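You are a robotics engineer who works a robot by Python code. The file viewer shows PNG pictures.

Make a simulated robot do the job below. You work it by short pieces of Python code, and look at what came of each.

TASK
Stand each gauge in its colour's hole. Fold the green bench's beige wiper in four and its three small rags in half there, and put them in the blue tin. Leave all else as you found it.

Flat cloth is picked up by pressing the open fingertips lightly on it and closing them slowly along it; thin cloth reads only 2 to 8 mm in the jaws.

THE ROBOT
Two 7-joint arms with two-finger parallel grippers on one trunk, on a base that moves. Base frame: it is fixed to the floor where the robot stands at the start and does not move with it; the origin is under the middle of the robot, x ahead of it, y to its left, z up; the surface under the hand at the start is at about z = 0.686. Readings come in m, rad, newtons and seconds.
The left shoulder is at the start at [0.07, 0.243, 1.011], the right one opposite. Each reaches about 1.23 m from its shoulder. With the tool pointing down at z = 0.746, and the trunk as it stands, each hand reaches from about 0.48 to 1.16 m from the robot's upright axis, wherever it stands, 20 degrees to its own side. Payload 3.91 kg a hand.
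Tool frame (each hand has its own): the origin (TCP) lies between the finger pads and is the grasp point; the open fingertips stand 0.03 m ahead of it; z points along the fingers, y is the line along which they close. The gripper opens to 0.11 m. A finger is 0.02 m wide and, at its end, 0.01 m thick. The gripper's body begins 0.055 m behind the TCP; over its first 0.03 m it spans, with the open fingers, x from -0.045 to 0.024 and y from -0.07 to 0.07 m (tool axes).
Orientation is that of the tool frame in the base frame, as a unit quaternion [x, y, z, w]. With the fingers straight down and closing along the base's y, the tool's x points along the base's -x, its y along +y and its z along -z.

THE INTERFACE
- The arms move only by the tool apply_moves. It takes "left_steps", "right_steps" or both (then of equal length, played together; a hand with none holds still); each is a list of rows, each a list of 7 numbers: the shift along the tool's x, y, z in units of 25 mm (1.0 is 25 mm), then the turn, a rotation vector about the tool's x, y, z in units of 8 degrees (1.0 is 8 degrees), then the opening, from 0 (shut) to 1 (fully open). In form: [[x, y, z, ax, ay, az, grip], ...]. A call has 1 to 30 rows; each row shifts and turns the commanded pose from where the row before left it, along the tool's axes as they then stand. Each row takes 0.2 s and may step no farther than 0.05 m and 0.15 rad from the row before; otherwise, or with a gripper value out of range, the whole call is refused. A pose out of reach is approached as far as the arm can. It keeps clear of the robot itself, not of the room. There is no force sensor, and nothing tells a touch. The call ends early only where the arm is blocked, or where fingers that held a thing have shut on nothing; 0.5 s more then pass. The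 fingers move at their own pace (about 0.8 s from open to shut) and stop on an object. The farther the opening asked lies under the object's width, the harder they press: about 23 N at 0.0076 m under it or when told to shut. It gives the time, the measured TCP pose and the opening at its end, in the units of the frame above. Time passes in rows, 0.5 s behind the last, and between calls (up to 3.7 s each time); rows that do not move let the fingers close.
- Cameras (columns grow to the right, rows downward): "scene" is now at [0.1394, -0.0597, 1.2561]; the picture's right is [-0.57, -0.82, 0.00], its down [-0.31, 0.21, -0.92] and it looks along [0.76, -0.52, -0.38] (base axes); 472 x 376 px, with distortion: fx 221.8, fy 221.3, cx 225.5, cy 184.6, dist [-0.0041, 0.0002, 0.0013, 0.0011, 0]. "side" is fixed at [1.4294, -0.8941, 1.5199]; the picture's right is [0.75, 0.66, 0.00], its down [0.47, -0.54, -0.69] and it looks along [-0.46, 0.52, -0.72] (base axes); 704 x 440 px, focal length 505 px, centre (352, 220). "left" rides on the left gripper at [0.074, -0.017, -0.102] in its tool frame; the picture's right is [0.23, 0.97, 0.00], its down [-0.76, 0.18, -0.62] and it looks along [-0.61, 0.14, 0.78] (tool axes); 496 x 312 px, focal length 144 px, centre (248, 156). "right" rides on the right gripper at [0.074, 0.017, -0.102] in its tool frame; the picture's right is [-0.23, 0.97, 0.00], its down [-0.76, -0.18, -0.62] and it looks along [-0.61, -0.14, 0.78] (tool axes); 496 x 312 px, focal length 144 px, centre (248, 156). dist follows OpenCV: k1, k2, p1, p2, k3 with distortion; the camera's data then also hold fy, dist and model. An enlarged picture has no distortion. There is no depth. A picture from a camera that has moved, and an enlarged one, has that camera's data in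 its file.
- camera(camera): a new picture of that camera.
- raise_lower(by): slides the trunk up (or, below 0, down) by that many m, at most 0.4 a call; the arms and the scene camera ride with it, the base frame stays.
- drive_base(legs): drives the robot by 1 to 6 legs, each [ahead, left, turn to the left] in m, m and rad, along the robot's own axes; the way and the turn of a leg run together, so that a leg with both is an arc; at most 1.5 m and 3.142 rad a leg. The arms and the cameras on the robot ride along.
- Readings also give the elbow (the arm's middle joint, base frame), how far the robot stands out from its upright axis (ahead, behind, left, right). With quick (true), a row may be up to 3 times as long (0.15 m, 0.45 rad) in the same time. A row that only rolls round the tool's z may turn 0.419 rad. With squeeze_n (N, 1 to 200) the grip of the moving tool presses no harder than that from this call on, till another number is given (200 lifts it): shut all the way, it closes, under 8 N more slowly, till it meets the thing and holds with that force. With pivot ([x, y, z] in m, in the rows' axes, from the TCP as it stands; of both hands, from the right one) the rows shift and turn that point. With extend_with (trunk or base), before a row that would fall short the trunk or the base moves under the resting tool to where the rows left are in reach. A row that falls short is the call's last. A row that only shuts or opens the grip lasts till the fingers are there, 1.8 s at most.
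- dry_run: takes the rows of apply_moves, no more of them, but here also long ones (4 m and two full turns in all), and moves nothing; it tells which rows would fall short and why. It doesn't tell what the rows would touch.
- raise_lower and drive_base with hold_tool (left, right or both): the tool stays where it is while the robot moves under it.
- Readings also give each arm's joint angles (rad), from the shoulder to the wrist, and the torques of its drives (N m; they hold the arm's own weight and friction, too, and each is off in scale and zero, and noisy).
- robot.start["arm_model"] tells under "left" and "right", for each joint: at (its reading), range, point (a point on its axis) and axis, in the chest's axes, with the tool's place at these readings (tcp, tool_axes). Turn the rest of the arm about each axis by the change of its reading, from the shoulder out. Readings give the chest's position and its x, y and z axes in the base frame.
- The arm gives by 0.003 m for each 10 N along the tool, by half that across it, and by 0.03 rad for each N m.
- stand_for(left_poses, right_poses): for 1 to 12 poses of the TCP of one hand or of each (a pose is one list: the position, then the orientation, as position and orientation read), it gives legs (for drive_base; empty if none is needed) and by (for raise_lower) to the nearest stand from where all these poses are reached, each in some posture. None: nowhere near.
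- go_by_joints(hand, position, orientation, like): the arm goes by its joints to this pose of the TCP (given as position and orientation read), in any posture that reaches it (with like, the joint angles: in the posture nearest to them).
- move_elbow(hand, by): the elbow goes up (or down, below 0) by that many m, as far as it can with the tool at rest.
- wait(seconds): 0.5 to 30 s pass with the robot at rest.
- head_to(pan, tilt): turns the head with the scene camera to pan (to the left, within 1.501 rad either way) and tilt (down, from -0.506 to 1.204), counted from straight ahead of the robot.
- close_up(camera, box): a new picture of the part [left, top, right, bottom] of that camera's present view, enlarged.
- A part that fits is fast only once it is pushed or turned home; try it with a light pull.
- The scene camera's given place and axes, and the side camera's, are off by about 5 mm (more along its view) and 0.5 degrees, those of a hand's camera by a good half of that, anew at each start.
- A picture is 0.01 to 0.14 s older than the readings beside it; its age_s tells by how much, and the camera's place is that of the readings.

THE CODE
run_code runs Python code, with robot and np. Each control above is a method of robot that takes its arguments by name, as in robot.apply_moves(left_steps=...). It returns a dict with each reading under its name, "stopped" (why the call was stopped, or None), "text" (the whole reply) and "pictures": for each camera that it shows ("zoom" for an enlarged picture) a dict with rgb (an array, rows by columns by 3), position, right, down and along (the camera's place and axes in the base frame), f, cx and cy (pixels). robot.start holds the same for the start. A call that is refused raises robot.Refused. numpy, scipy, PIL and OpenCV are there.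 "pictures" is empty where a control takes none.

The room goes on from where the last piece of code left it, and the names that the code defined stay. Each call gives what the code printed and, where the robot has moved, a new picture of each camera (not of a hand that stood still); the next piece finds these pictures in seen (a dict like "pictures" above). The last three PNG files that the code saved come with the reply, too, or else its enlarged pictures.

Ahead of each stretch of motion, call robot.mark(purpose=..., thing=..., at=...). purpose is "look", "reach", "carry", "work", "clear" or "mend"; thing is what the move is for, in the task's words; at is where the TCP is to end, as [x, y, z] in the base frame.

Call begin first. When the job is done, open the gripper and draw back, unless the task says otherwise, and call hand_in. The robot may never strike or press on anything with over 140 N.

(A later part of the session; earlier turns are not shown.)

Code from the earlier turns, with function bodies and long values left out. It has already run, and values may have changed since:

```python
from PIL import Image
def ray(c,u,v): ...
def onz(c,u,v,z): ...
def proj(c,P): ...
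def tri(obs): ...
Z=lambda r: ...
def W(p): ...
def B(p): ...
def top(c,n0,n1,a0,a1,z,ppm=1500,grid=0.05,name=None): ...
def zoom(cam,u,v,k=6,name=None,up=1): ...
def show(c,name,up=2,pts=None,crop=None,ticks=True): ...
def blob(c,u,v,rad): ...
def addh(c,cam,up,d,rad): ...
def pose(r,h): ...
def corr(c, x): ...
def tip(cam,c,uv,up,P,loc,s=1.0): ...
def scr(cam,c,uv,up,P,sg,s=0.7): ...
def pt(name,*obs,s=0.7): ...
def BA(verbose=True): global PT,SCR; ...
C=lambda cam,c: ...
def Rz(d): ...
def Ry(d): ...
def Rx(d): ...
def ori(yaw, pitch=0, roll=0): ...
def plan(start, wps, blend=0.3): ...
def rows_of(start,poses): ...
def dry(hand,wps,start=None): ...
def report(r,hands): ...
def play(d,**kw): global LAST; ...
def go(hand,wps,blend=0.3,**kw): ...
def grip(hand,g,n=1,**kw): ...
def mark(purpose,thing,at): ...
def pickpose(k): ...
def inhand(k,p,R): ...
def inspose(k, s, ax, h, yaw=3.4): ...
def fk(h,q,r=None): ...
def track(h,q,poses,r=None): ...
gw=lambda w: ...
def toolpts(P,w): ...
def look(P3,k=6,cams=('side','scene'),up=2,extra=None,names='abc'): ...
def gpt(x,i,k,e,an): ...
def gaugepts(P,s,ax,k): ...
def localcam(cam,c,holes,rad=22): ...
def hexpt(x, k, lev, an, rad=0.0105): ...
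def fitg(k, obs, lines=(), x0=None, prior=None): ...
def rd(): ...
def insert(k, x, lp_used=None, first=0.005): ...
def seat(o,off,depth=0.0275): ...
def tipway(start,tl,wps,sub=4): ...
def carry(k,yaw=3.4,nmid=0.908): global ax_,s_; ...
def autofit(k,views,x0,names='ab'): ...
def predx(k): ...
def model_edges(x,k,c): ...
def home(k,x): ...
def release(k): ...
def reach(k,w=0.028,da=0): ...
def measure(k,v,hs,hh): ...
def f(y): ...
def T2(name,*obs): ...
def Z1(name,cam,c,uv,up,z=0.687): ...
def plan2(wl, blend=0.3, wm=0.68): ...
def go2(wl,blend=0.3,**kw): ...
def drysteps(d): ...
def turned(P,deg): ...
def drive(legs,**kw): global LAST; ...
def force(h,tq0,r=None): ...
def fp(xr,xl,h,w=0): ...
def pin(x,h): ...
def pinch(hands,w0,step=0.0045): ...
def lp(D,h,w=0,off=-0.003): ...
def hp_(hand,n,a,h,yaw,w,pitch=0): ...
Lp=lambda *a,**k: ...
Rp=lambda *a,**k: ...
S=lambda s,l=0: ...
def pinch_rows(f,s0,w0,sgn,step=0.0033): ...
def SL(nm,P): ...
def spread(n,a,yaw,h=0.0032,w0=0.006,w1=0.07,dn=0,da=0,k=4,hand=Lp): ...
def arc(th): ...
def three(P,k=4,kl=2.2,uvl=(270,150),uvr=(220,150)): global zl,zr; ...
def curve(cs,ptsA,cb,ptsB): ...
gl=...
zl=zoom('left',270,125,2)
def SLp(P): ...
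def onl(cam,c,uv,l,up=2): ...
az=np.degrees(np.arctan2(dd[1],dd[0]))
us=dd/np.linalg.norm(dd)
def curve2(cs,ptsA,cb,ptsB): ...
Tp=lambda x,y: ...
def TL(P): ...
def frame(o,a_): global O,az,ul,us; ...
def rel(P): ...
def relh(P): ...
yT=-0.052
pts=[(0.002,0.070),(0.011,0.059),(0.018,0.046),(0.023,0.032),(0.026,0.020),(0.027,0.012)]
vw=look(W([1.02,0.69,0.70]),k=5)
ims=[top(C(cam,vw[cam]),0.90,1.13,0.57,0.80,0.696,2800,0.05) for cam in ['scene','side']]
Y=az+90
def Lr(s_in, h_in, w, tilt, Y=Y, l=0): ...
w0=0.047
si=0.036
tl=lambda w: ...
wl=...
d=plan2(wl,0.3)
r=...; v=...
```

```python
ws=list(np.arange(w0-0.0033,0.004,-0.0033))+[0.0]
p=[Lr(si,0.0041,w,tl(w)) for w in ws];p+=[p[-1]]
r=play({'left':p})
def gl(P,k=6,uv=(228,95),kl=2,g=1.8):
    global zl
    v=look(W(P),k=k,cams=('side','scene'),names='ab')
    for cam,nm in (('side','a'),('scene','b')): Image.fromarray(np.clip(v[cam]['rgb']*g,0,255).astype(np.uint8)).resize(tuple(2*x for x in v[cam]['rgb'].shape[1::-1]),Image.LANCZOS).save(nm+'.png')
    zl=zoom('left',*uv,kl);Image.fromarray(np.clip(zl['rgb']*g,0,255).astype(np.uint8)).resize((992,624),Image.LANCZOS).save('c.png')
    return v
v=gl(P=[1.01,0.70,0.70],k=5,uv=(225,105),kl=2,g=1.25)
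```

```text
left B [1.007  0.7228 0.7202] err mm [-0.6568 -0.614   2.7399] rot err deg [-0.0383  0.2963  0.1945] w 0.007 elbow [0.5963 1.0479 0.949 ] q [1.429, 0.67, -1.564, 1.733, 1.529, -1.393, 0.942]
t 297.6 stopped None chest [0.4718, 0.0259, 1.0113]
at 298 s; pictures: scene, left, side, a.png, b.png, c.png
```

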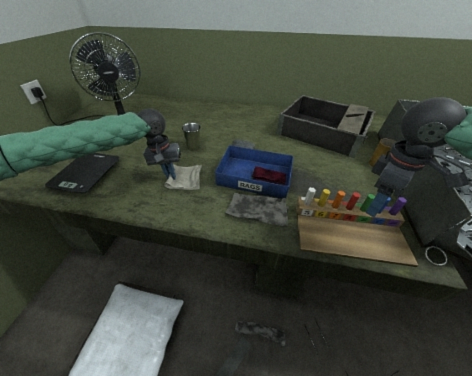

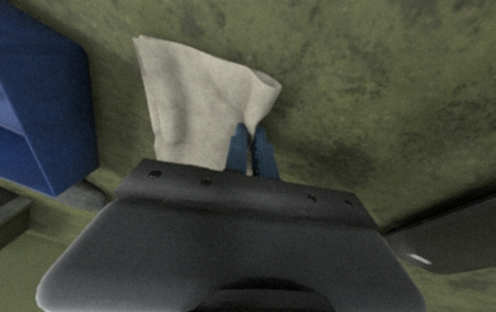

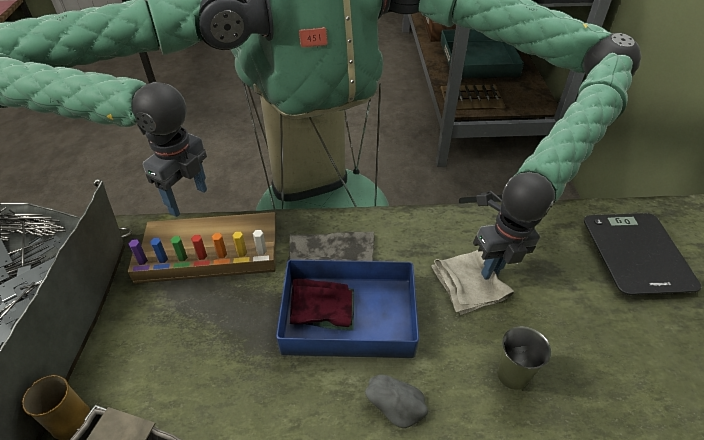

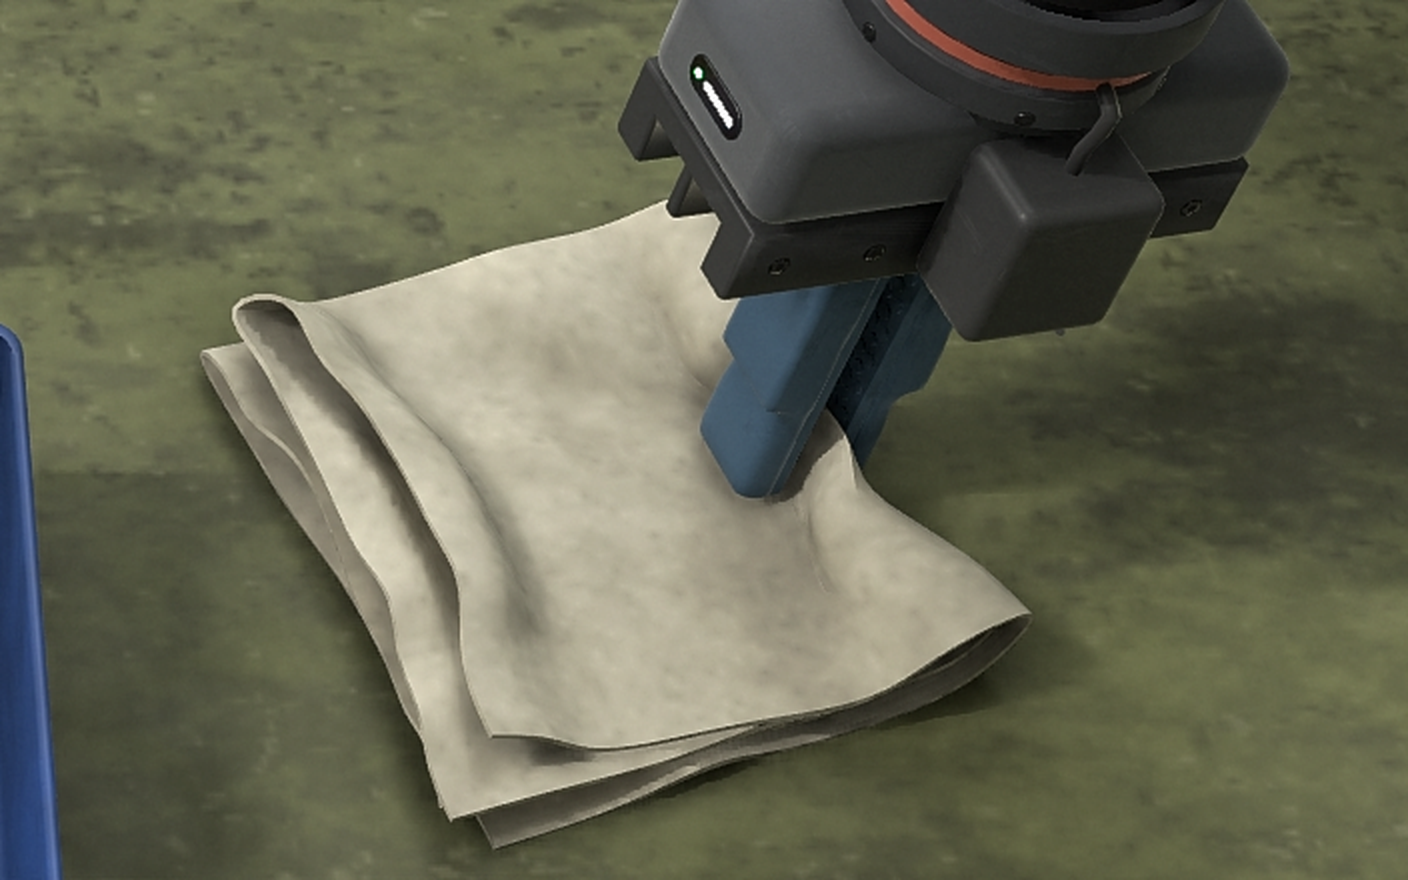

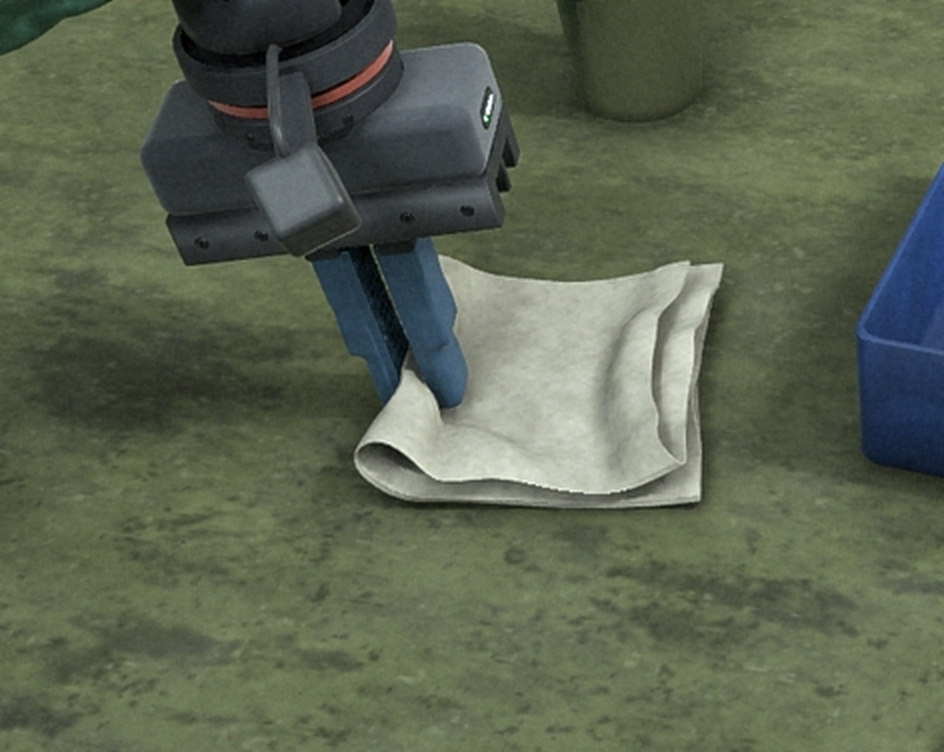

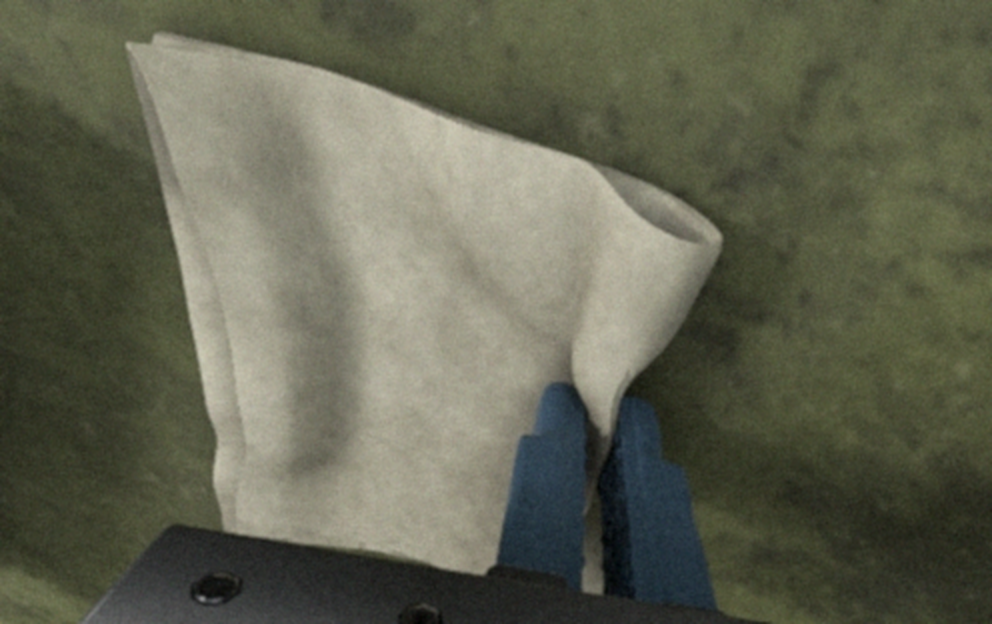

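```python
yT=0.051
mark('carry','beige wiper',Lp(*Tp(0.04,yT),0.01,-94,0)[0])
wl=[({'left':Lr(si,0.02,0,7)},0.06),({'left':Lr(si+0.012,0.10,0,3)},0.12),({'left':Lp(0.975,0.68,0.15,Y-15,0)},0.13),({'left':Lp(0.93,0.59,0.165,-50,0)},0.13),({'left':Lp(*Tp(-0.165,yT),0.16,-94,0)},0.12)]
d=plan2(wl,0.4)
r=drysteps(d)
if 'every row' in r['text']:
    r=play(d)
    v=gl(P=[0.94,0.49,0.78],k=3.3,uv=(240,125),kl=2,g=1.25)
```

```text
every row is in reach
left B [0.928  0.4875 0.8733] err mm [-0.9752  0.4002 -0.7   ] rot err deg [0.1513 0.0581 0.2403] w 0.0038 elbow [0.712  0.9417 1.031 ] q [1.609, 0.382, -1.496, 1.944, 1.63, -1.639, -0.419]
t 302.2 stopped None chest [0.4718, 0.024, 1.0082]
at 304 s; pictures: scene, left, side, a.png, b.png, c.png
```

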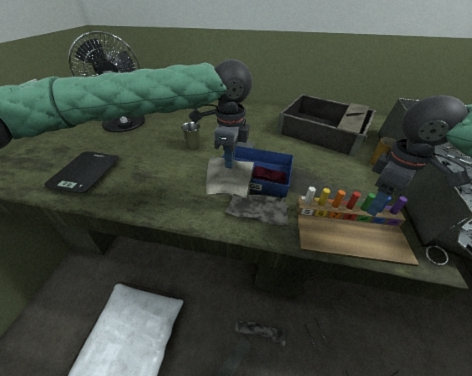

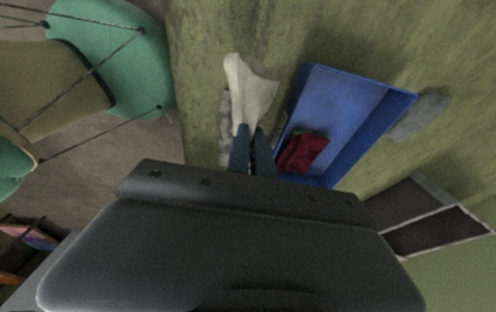

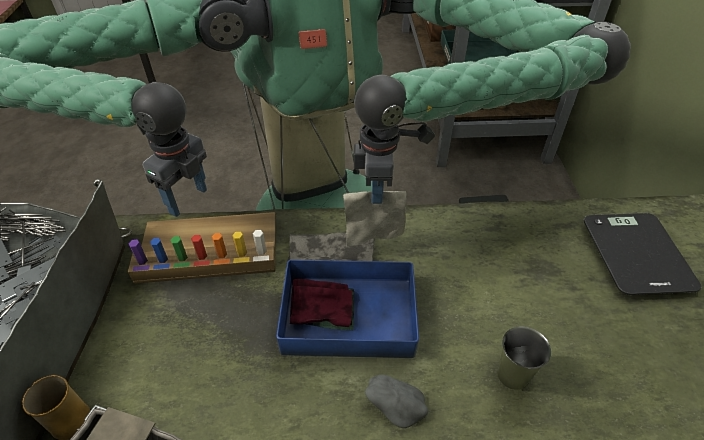

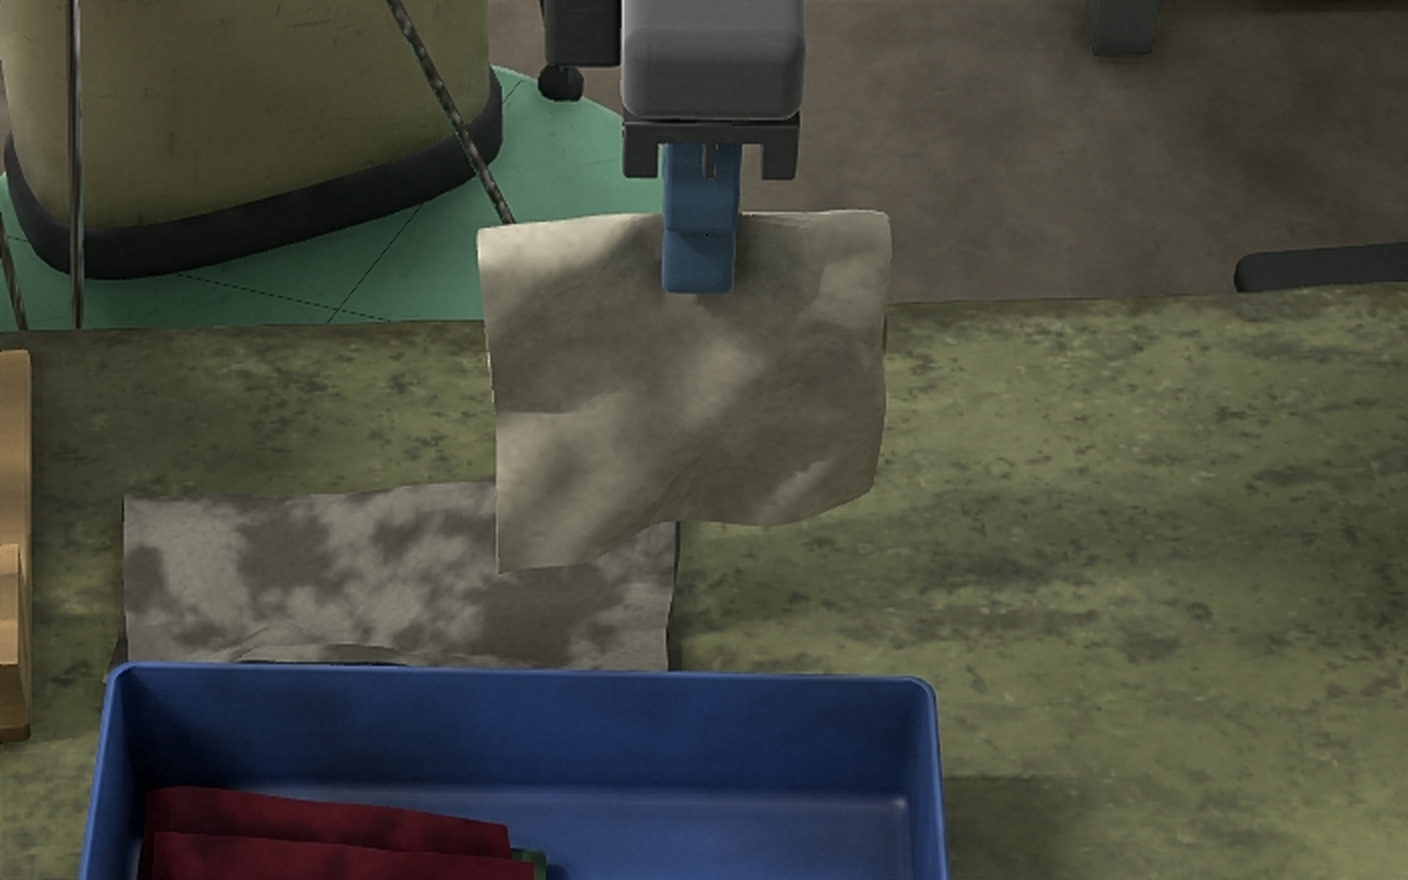

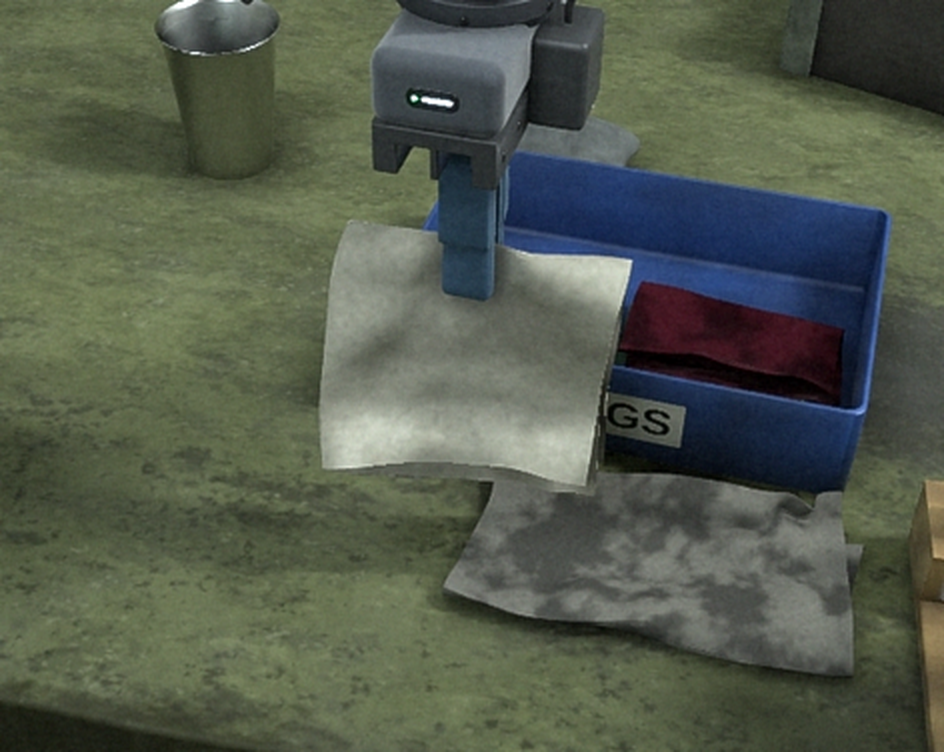

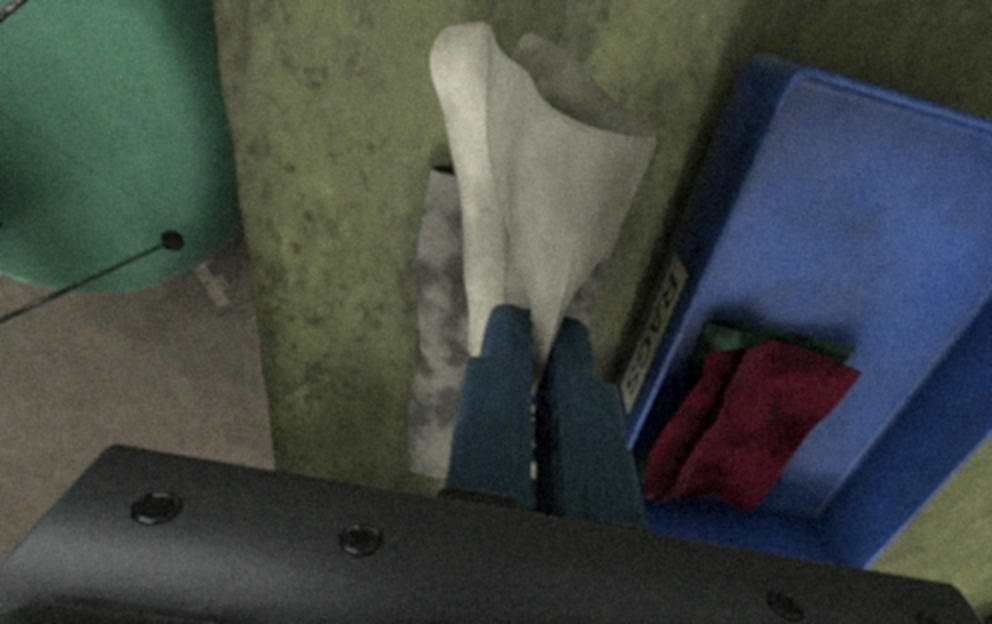

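```python
for nm,P in [('creaseR',T2('cR',('side',v['side'],(478,230),2),('scene',v['scene'],(632,261),2))),
  ('creaseL',T2('cL',('side',v['side'],(888,213),2),('scene',v['scene'],(351,221),2))),
  ('lowR',T2('lowR',('side',v['side'],(499,573),2),('scene',v['scene'],(603,465),2))),
  ('lowL',T2('lowL',('side',v['side'],(872,490),2),('left',zl,(525,34),2))),
  ('topL',T2('topL',('scene',v['scene'],(323,468),2),('left',zl,(433,50),2)))]: print(nm,TL(P),relh(P))
```

```text
cR [0.9303 0.4219 0.8622] 0.3
cL [0.9306 0.5411 0.8638] 0.6
lowR [0.947  0.4263 0.7288] 0.2
lowL [0.9169 0.5479 0.7289] 0.7
topL [0.8877 0.5432 0.7596] 3.0
creaseR [-0.1591 -0.014 ] along y 0.0067  along x -0.0654  z 0.0189
creaseL [-0.1671  0.1049] along y -0.0009  along x 0.0536  z 0.0205
lowR [-0.1427 -0.0084] along y 0.0232  along x -0.0602  z -0.1145
lowL [-0.1812  0.1108] along y -0.0148  along x 0.0592  z -0.1144
topL [-0.2101  0.1041] along y -0.0437  along x 0.0527  z -0.0837
at 304 s; pictures: none, as the robot has not moved
```

```python
pts=[(-0.13,0.152,0.1),(-0.09,0.133,0.1),(-0.05,0.113,0.1),(-0.01,0.092,0.09),(0.018,0.078,0.07),(0.031,0.068,0.05)]
d=plan2([({'left':Lp(*Tp(x,yT),h,-94,0)},vm) for x,h,vm in pts],0.3)
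r=drysteps(d)
if 'every row' in r['text']:
    r=play(d)
    v=gl(P=[1.07,0.46,0.72],k=3.8,uv=(215,115),kl=1.8,g=1.25)
```

```text
every row is in reach
left B [1.1236 0.4732 0.7819] err mm [-0.9161 -0.194  -0.1   ] rot err deg [-0.0115  0.256  -0.1219] w 0.0038 elbow [0.7746 0.841  0.986 ] q [1.531, 0.162, -1.569, 1.407, 1.529, -1.557, -0.745]
t 306.7 stopped None chest [0.4721, 0.0233, 1.0069]
at 307 s; pictures: scene, left, side, a.png, b.png, c.png
```

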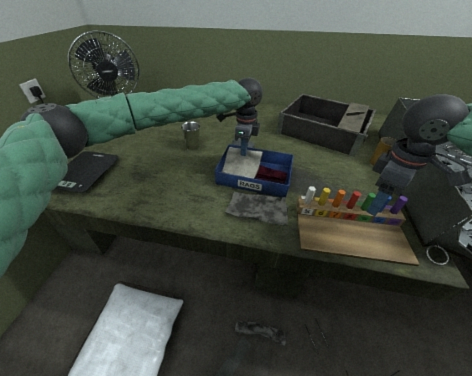

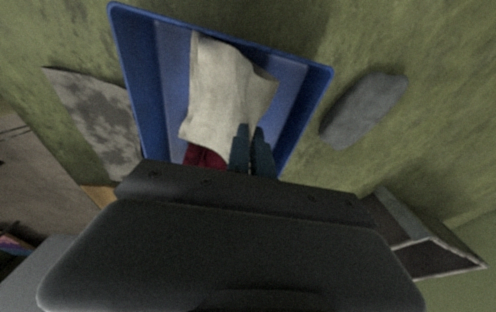

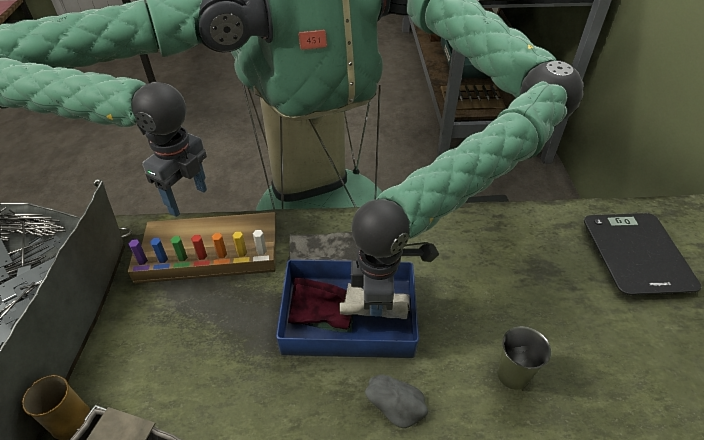

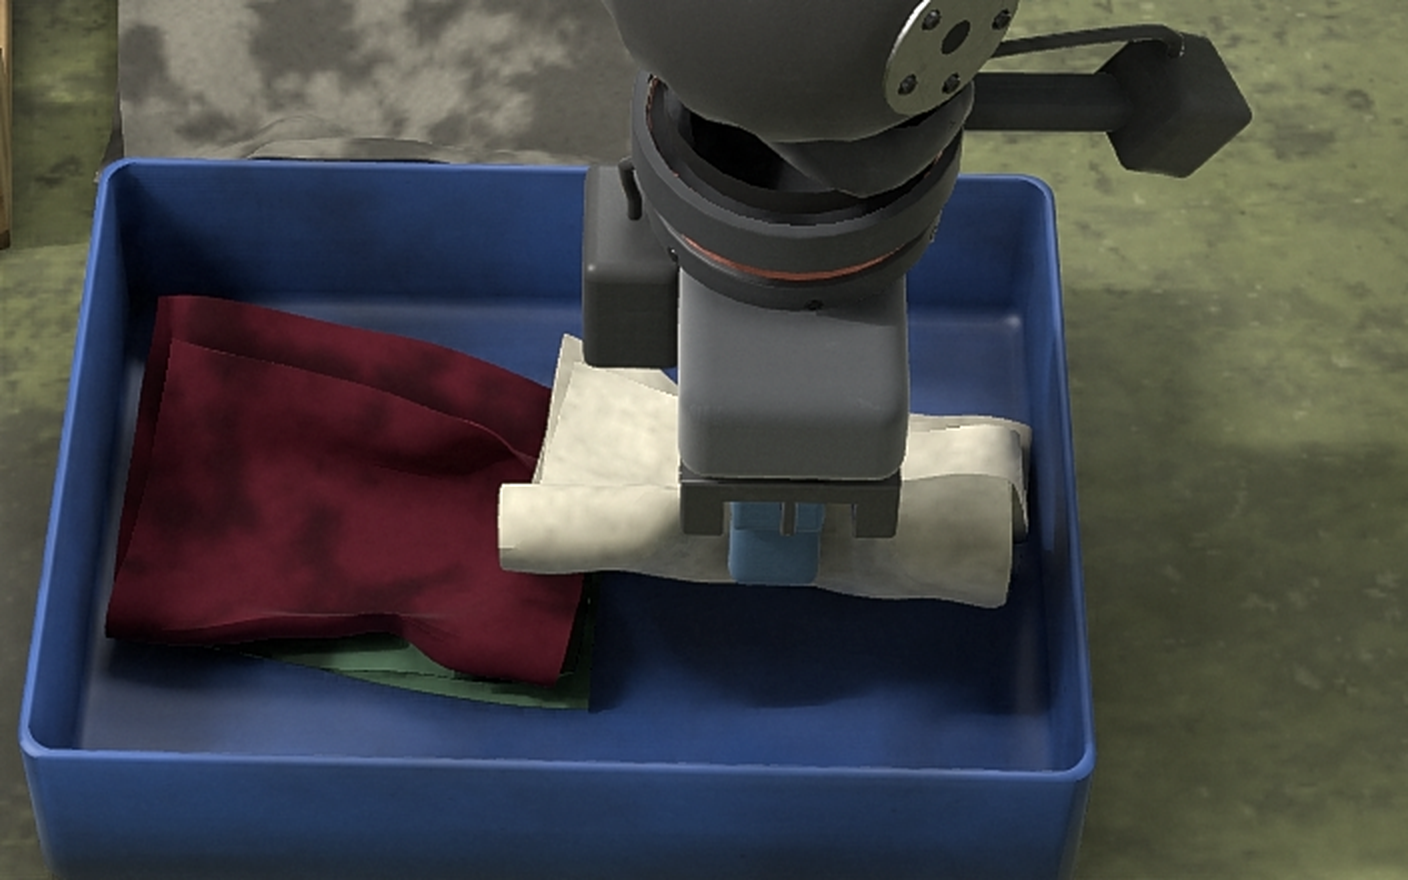

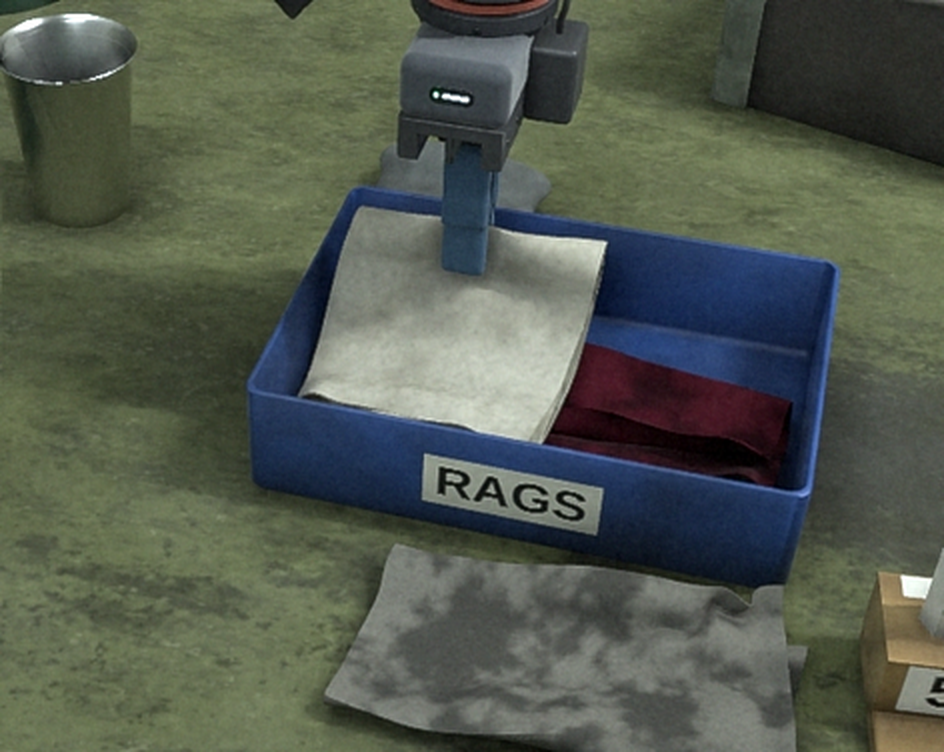

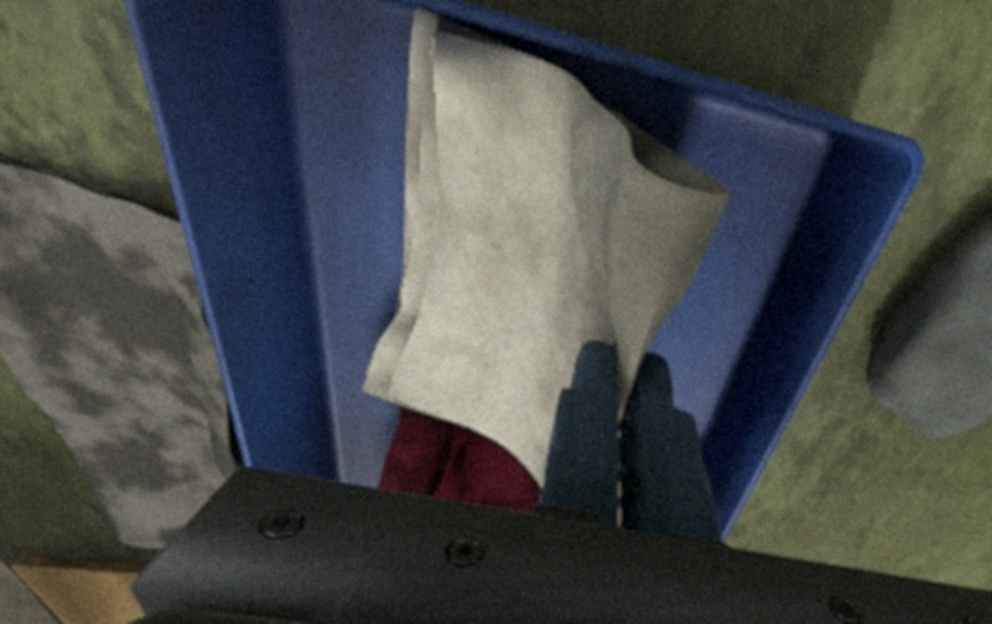

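```python
v=gl(P=[1.065,0.425,0.71],k=8,uv=(225,150),kl=4,g=1.7)
print(TL(T2('wiper R corner',('side',v['side'],(0,0),2),('left',zl,(0,0),2))) if False else '')
```

```text
at 307 s; pictures: a.png, b.png, c.png
```

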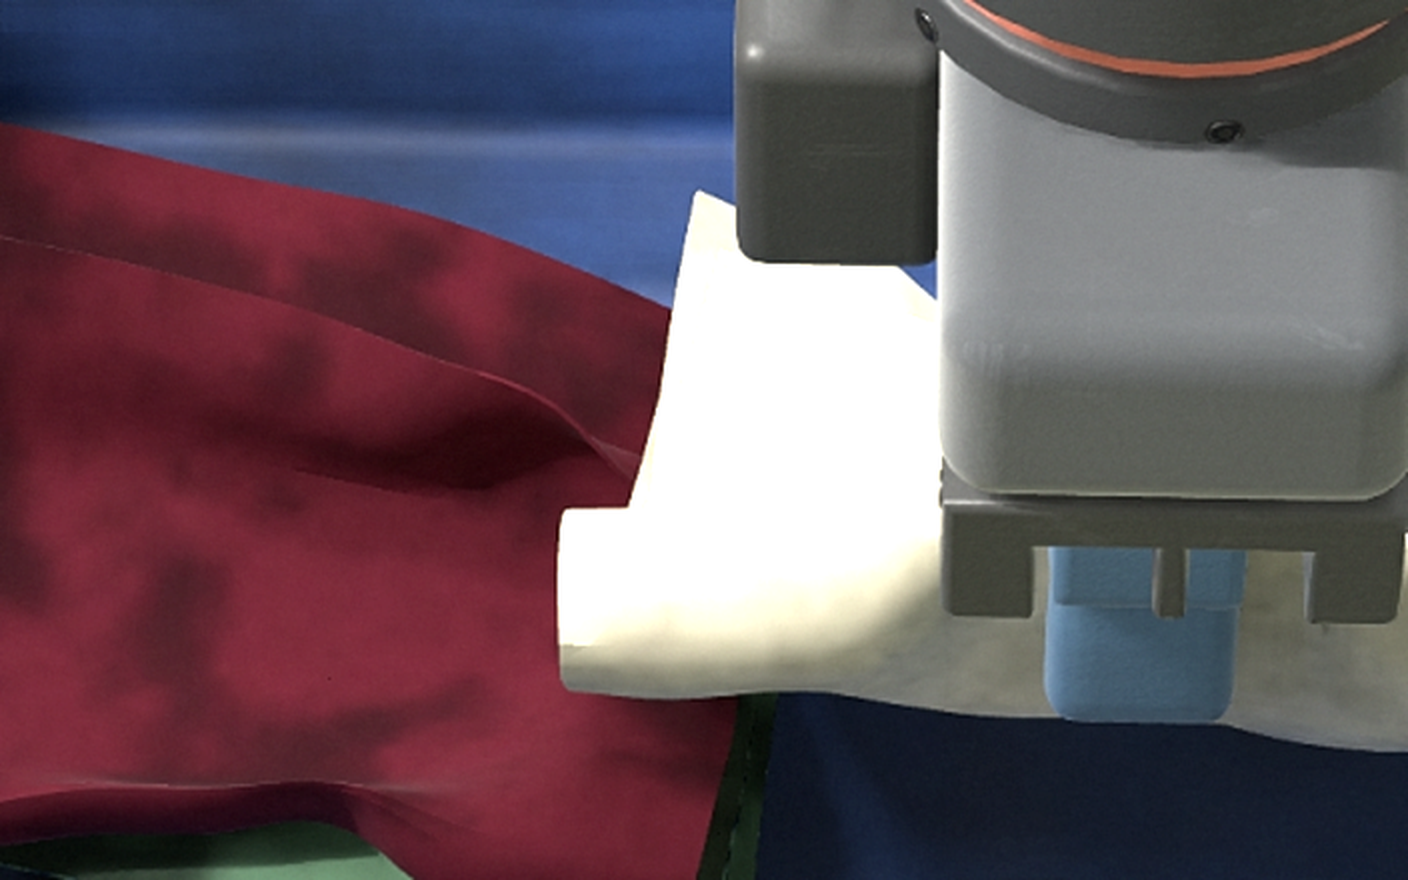

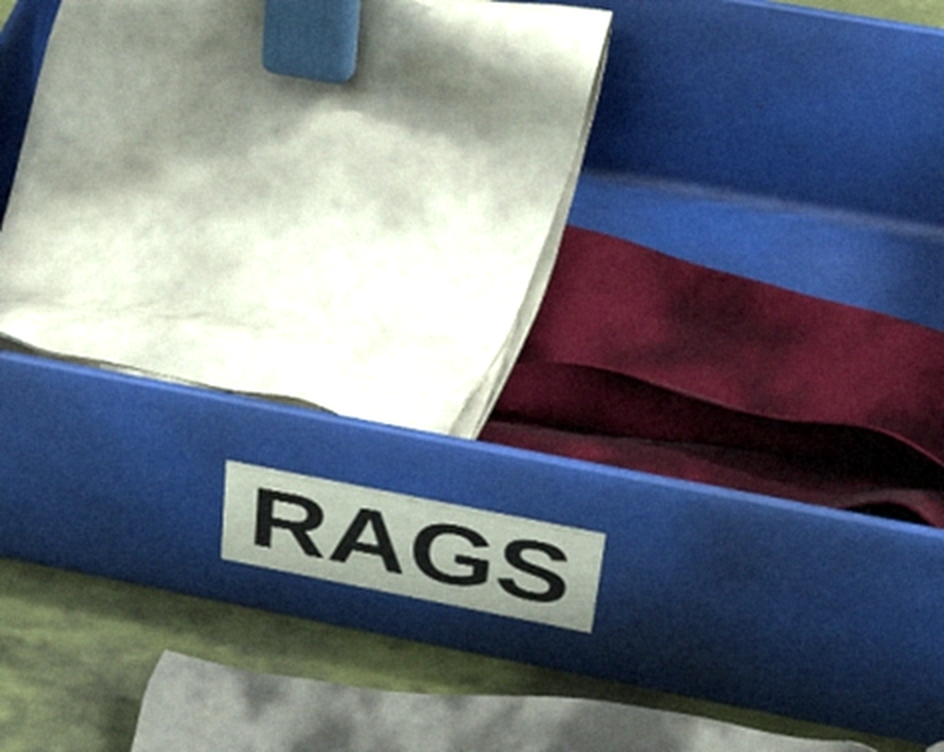

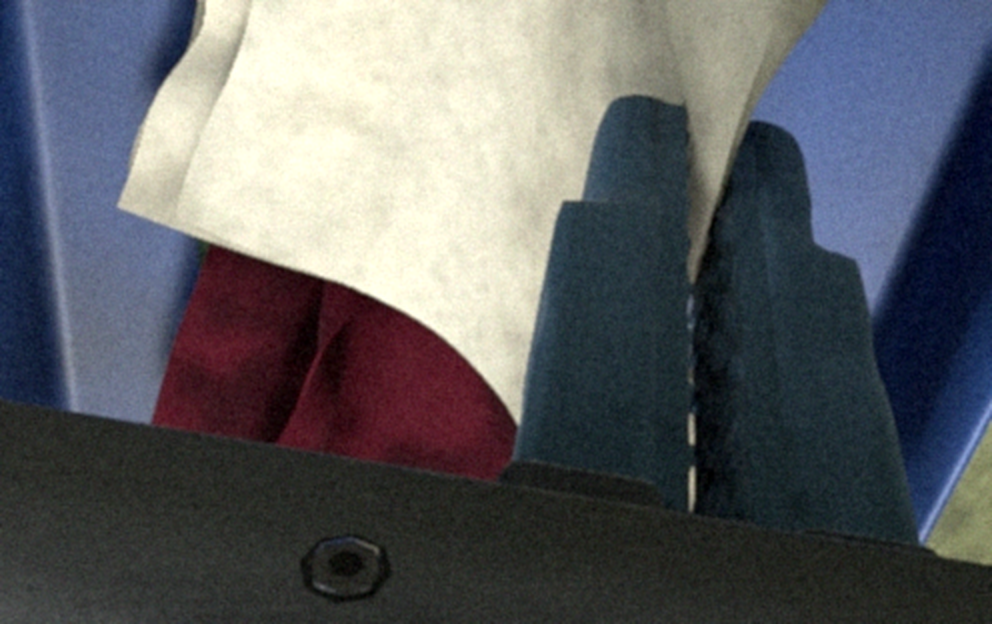

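```python
v=gl(P=[1.07,0.51,0.71],k=8,uv=(230,70),kl=3,g=1.3)
```

```text
at 307 s; pictures: a.png, b.png, c.png
```

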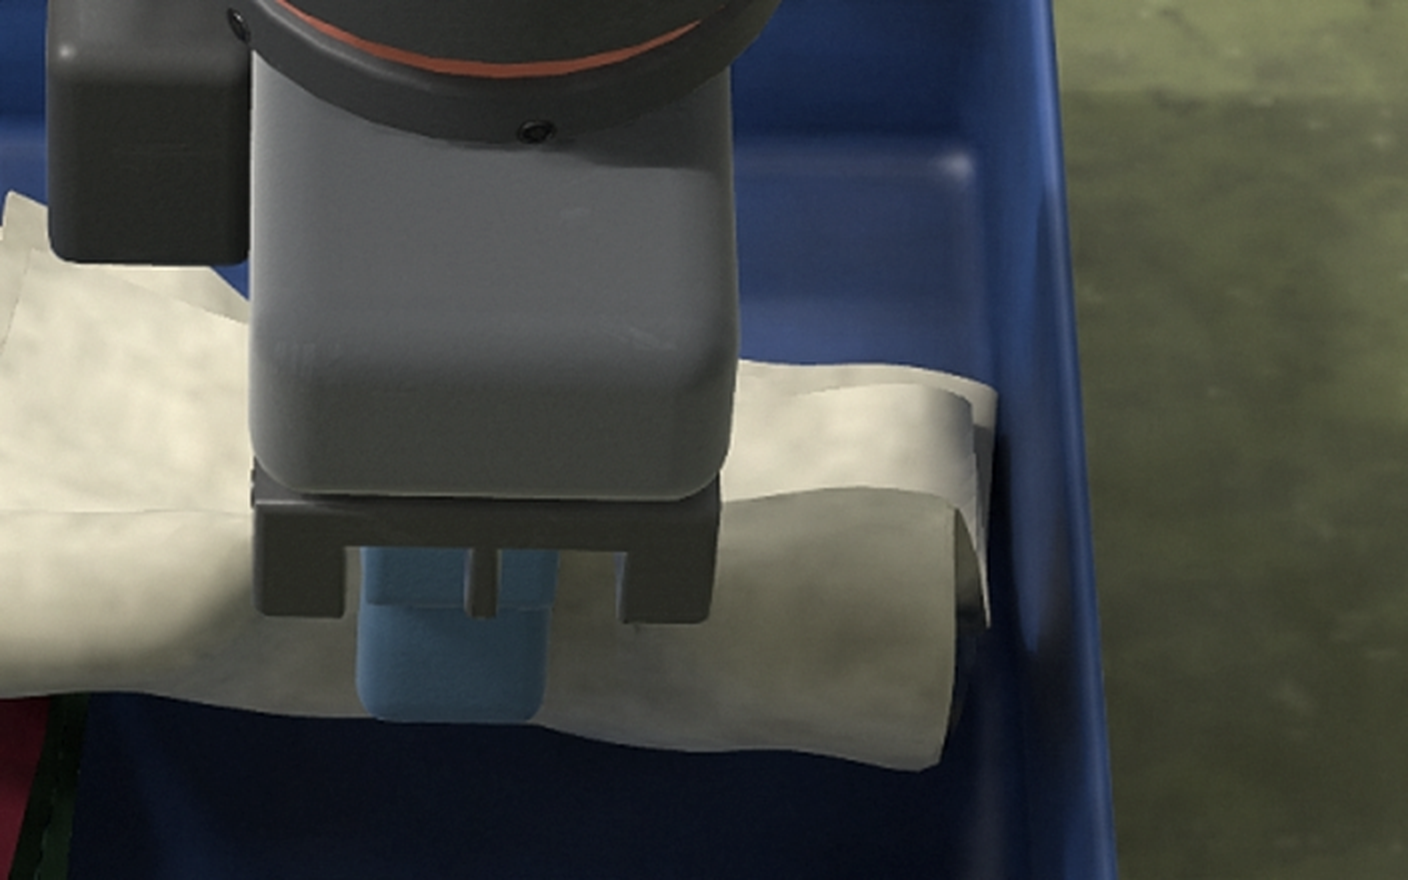

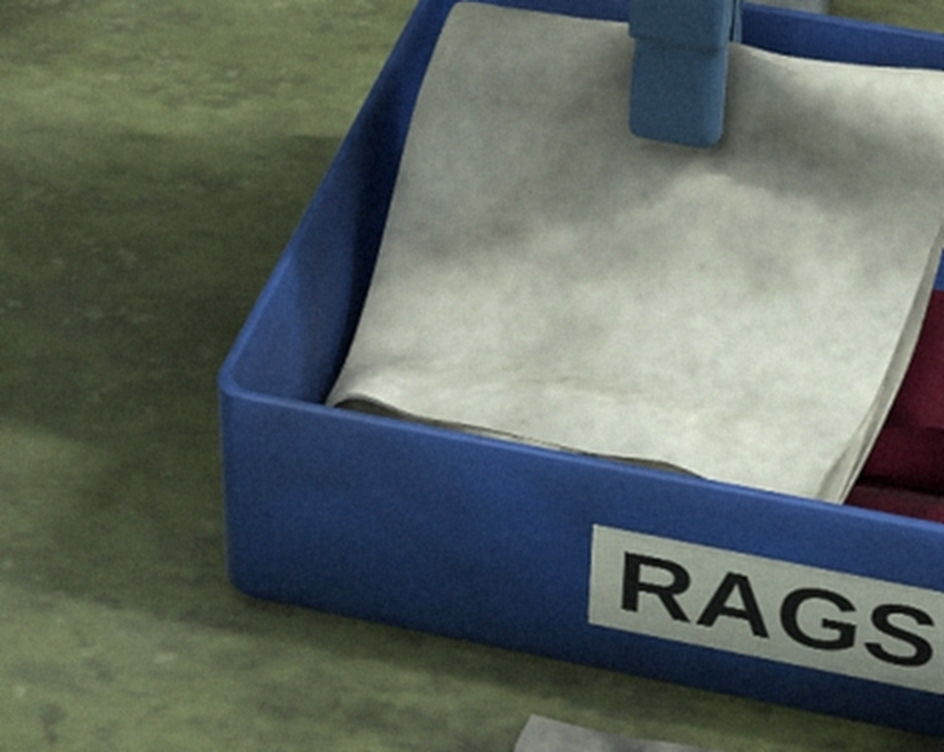

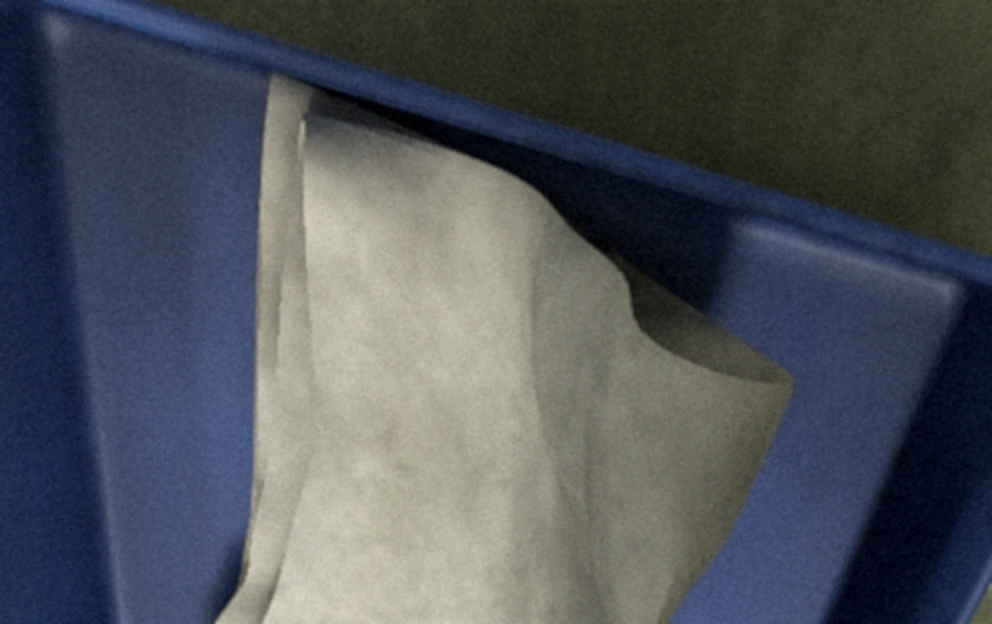

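```python
pts=[(0.022,0.068),(0.011,0.069),(0.0,0.069),(-0.008,0.069)]
r=play({'left':[Lp(*Tp(x,yT),h,-94,0) for x,h in pts]})
v=gl(P=[1.06,0.45,0.71],k=4.5,uv=(225,115),kl=2,g=1.4)
```

```text
left B [1.0851 0.4763 0.7829] err mm [-0.4665  0.1625 -0.1   ] rot err deg [ 0.0932  0.2094 -0.1219] w 0.0038 elbow [0.7621 0.8655 0.988 ] q [1.529, 0.215, -1.573, 1.527, 1.525, -1.555, -0.679]
t 308.4 stopped None chest [0.4721, 0.0234, 1.01]
at 308 s; pictures: scene, left, side, a.png, b.png, c.png
```

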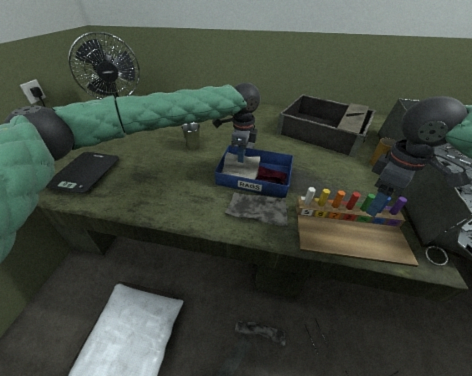

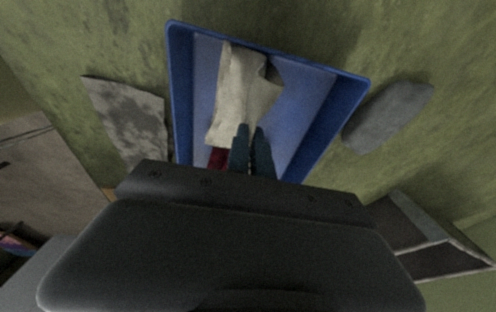

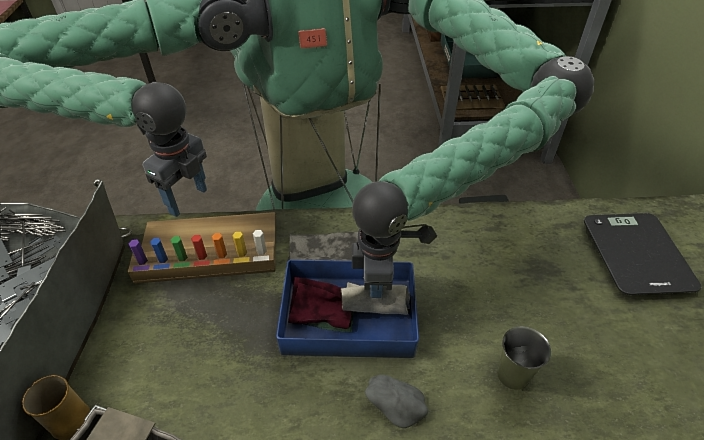

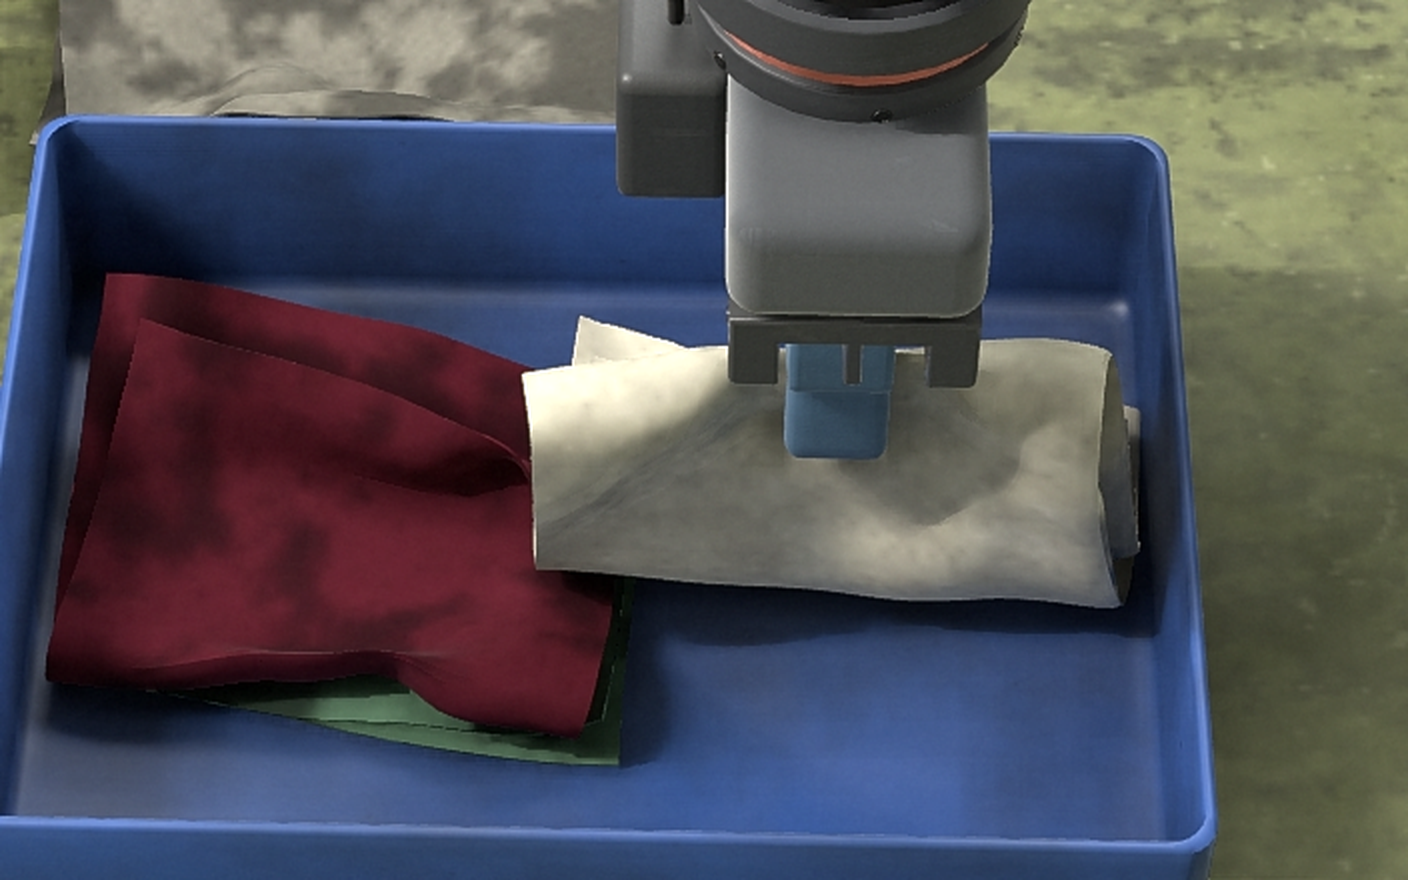

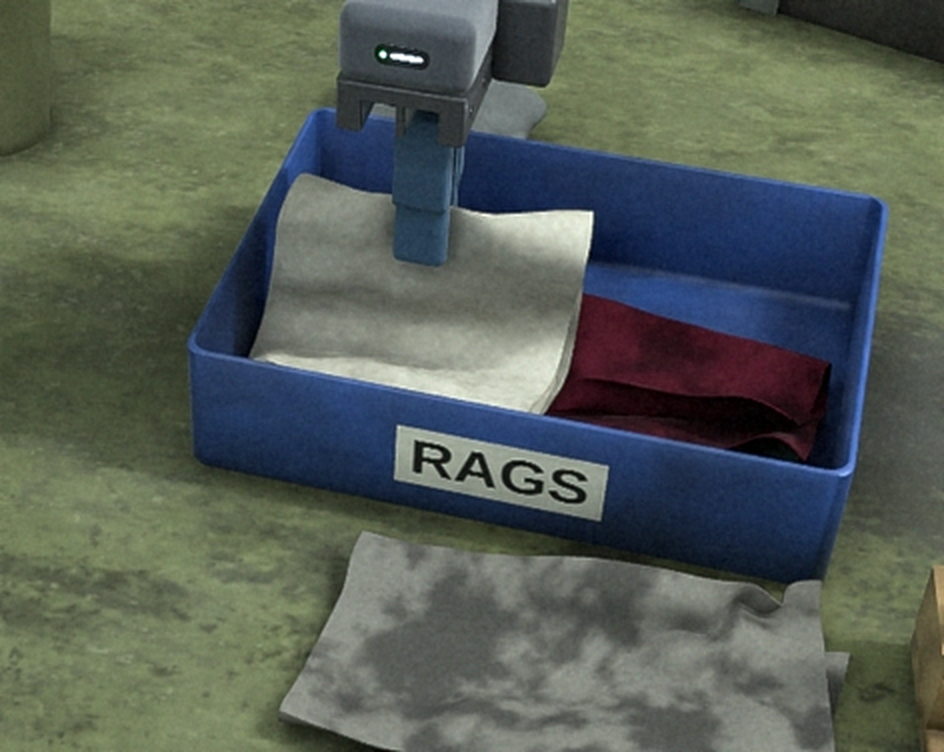

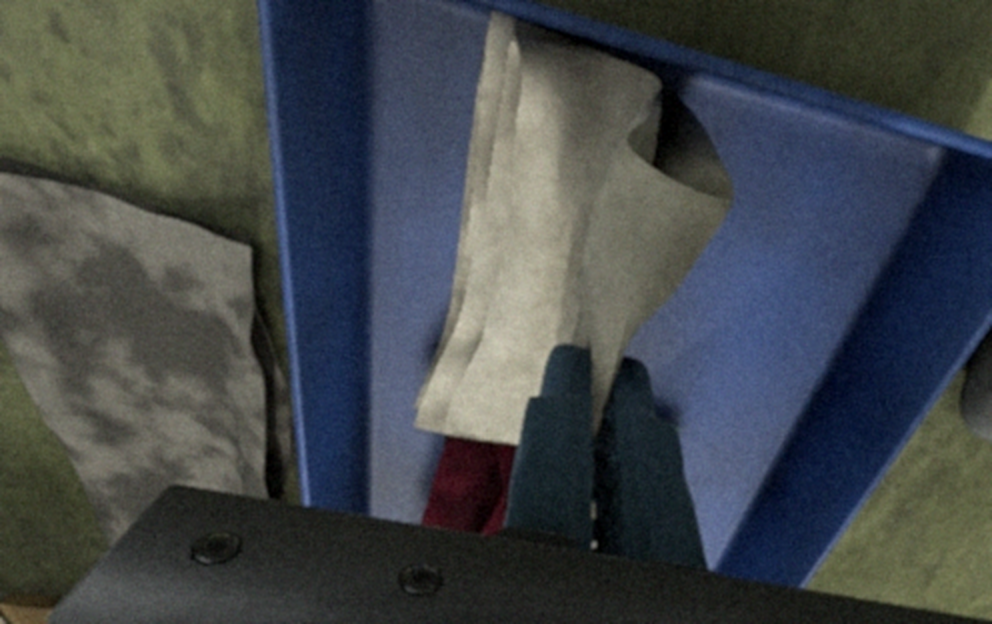

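```python
mark('mend','beige wiper',Lp(*Tp(0.0,yT),0.14,-94,0)[0])
pts=[(-0.006,0.082),(-0.003,0.100),(0.0,0.120),(0.002,0.138),(0.003,0.148)]
r=play({'left':[Lp(*Tp(x,yT),h,-94,0) for x,h in pts]})
v=gl(P=[1.06,0.45,0.74],k=4,uv=(225,125),kl=2,g=1.4)
```

```text
left B [1.0957 0.4756 0.8622] err mm [-0.8199  0.2665  0.2   ] rot err deg [ 0.0932  0.2094 -0.1219] w 0.0038 elbow [0.7658 0.8592 1.029 ] q [1.607, 0.201, -1.522, 1.494, 1.597, -1.627, -0.696]
t 309.9 stopped None chest [0.4721, 0.0234, 1.0071]
at 312 s; pictures: scene, left, side, a.png, b.png, c.png
```

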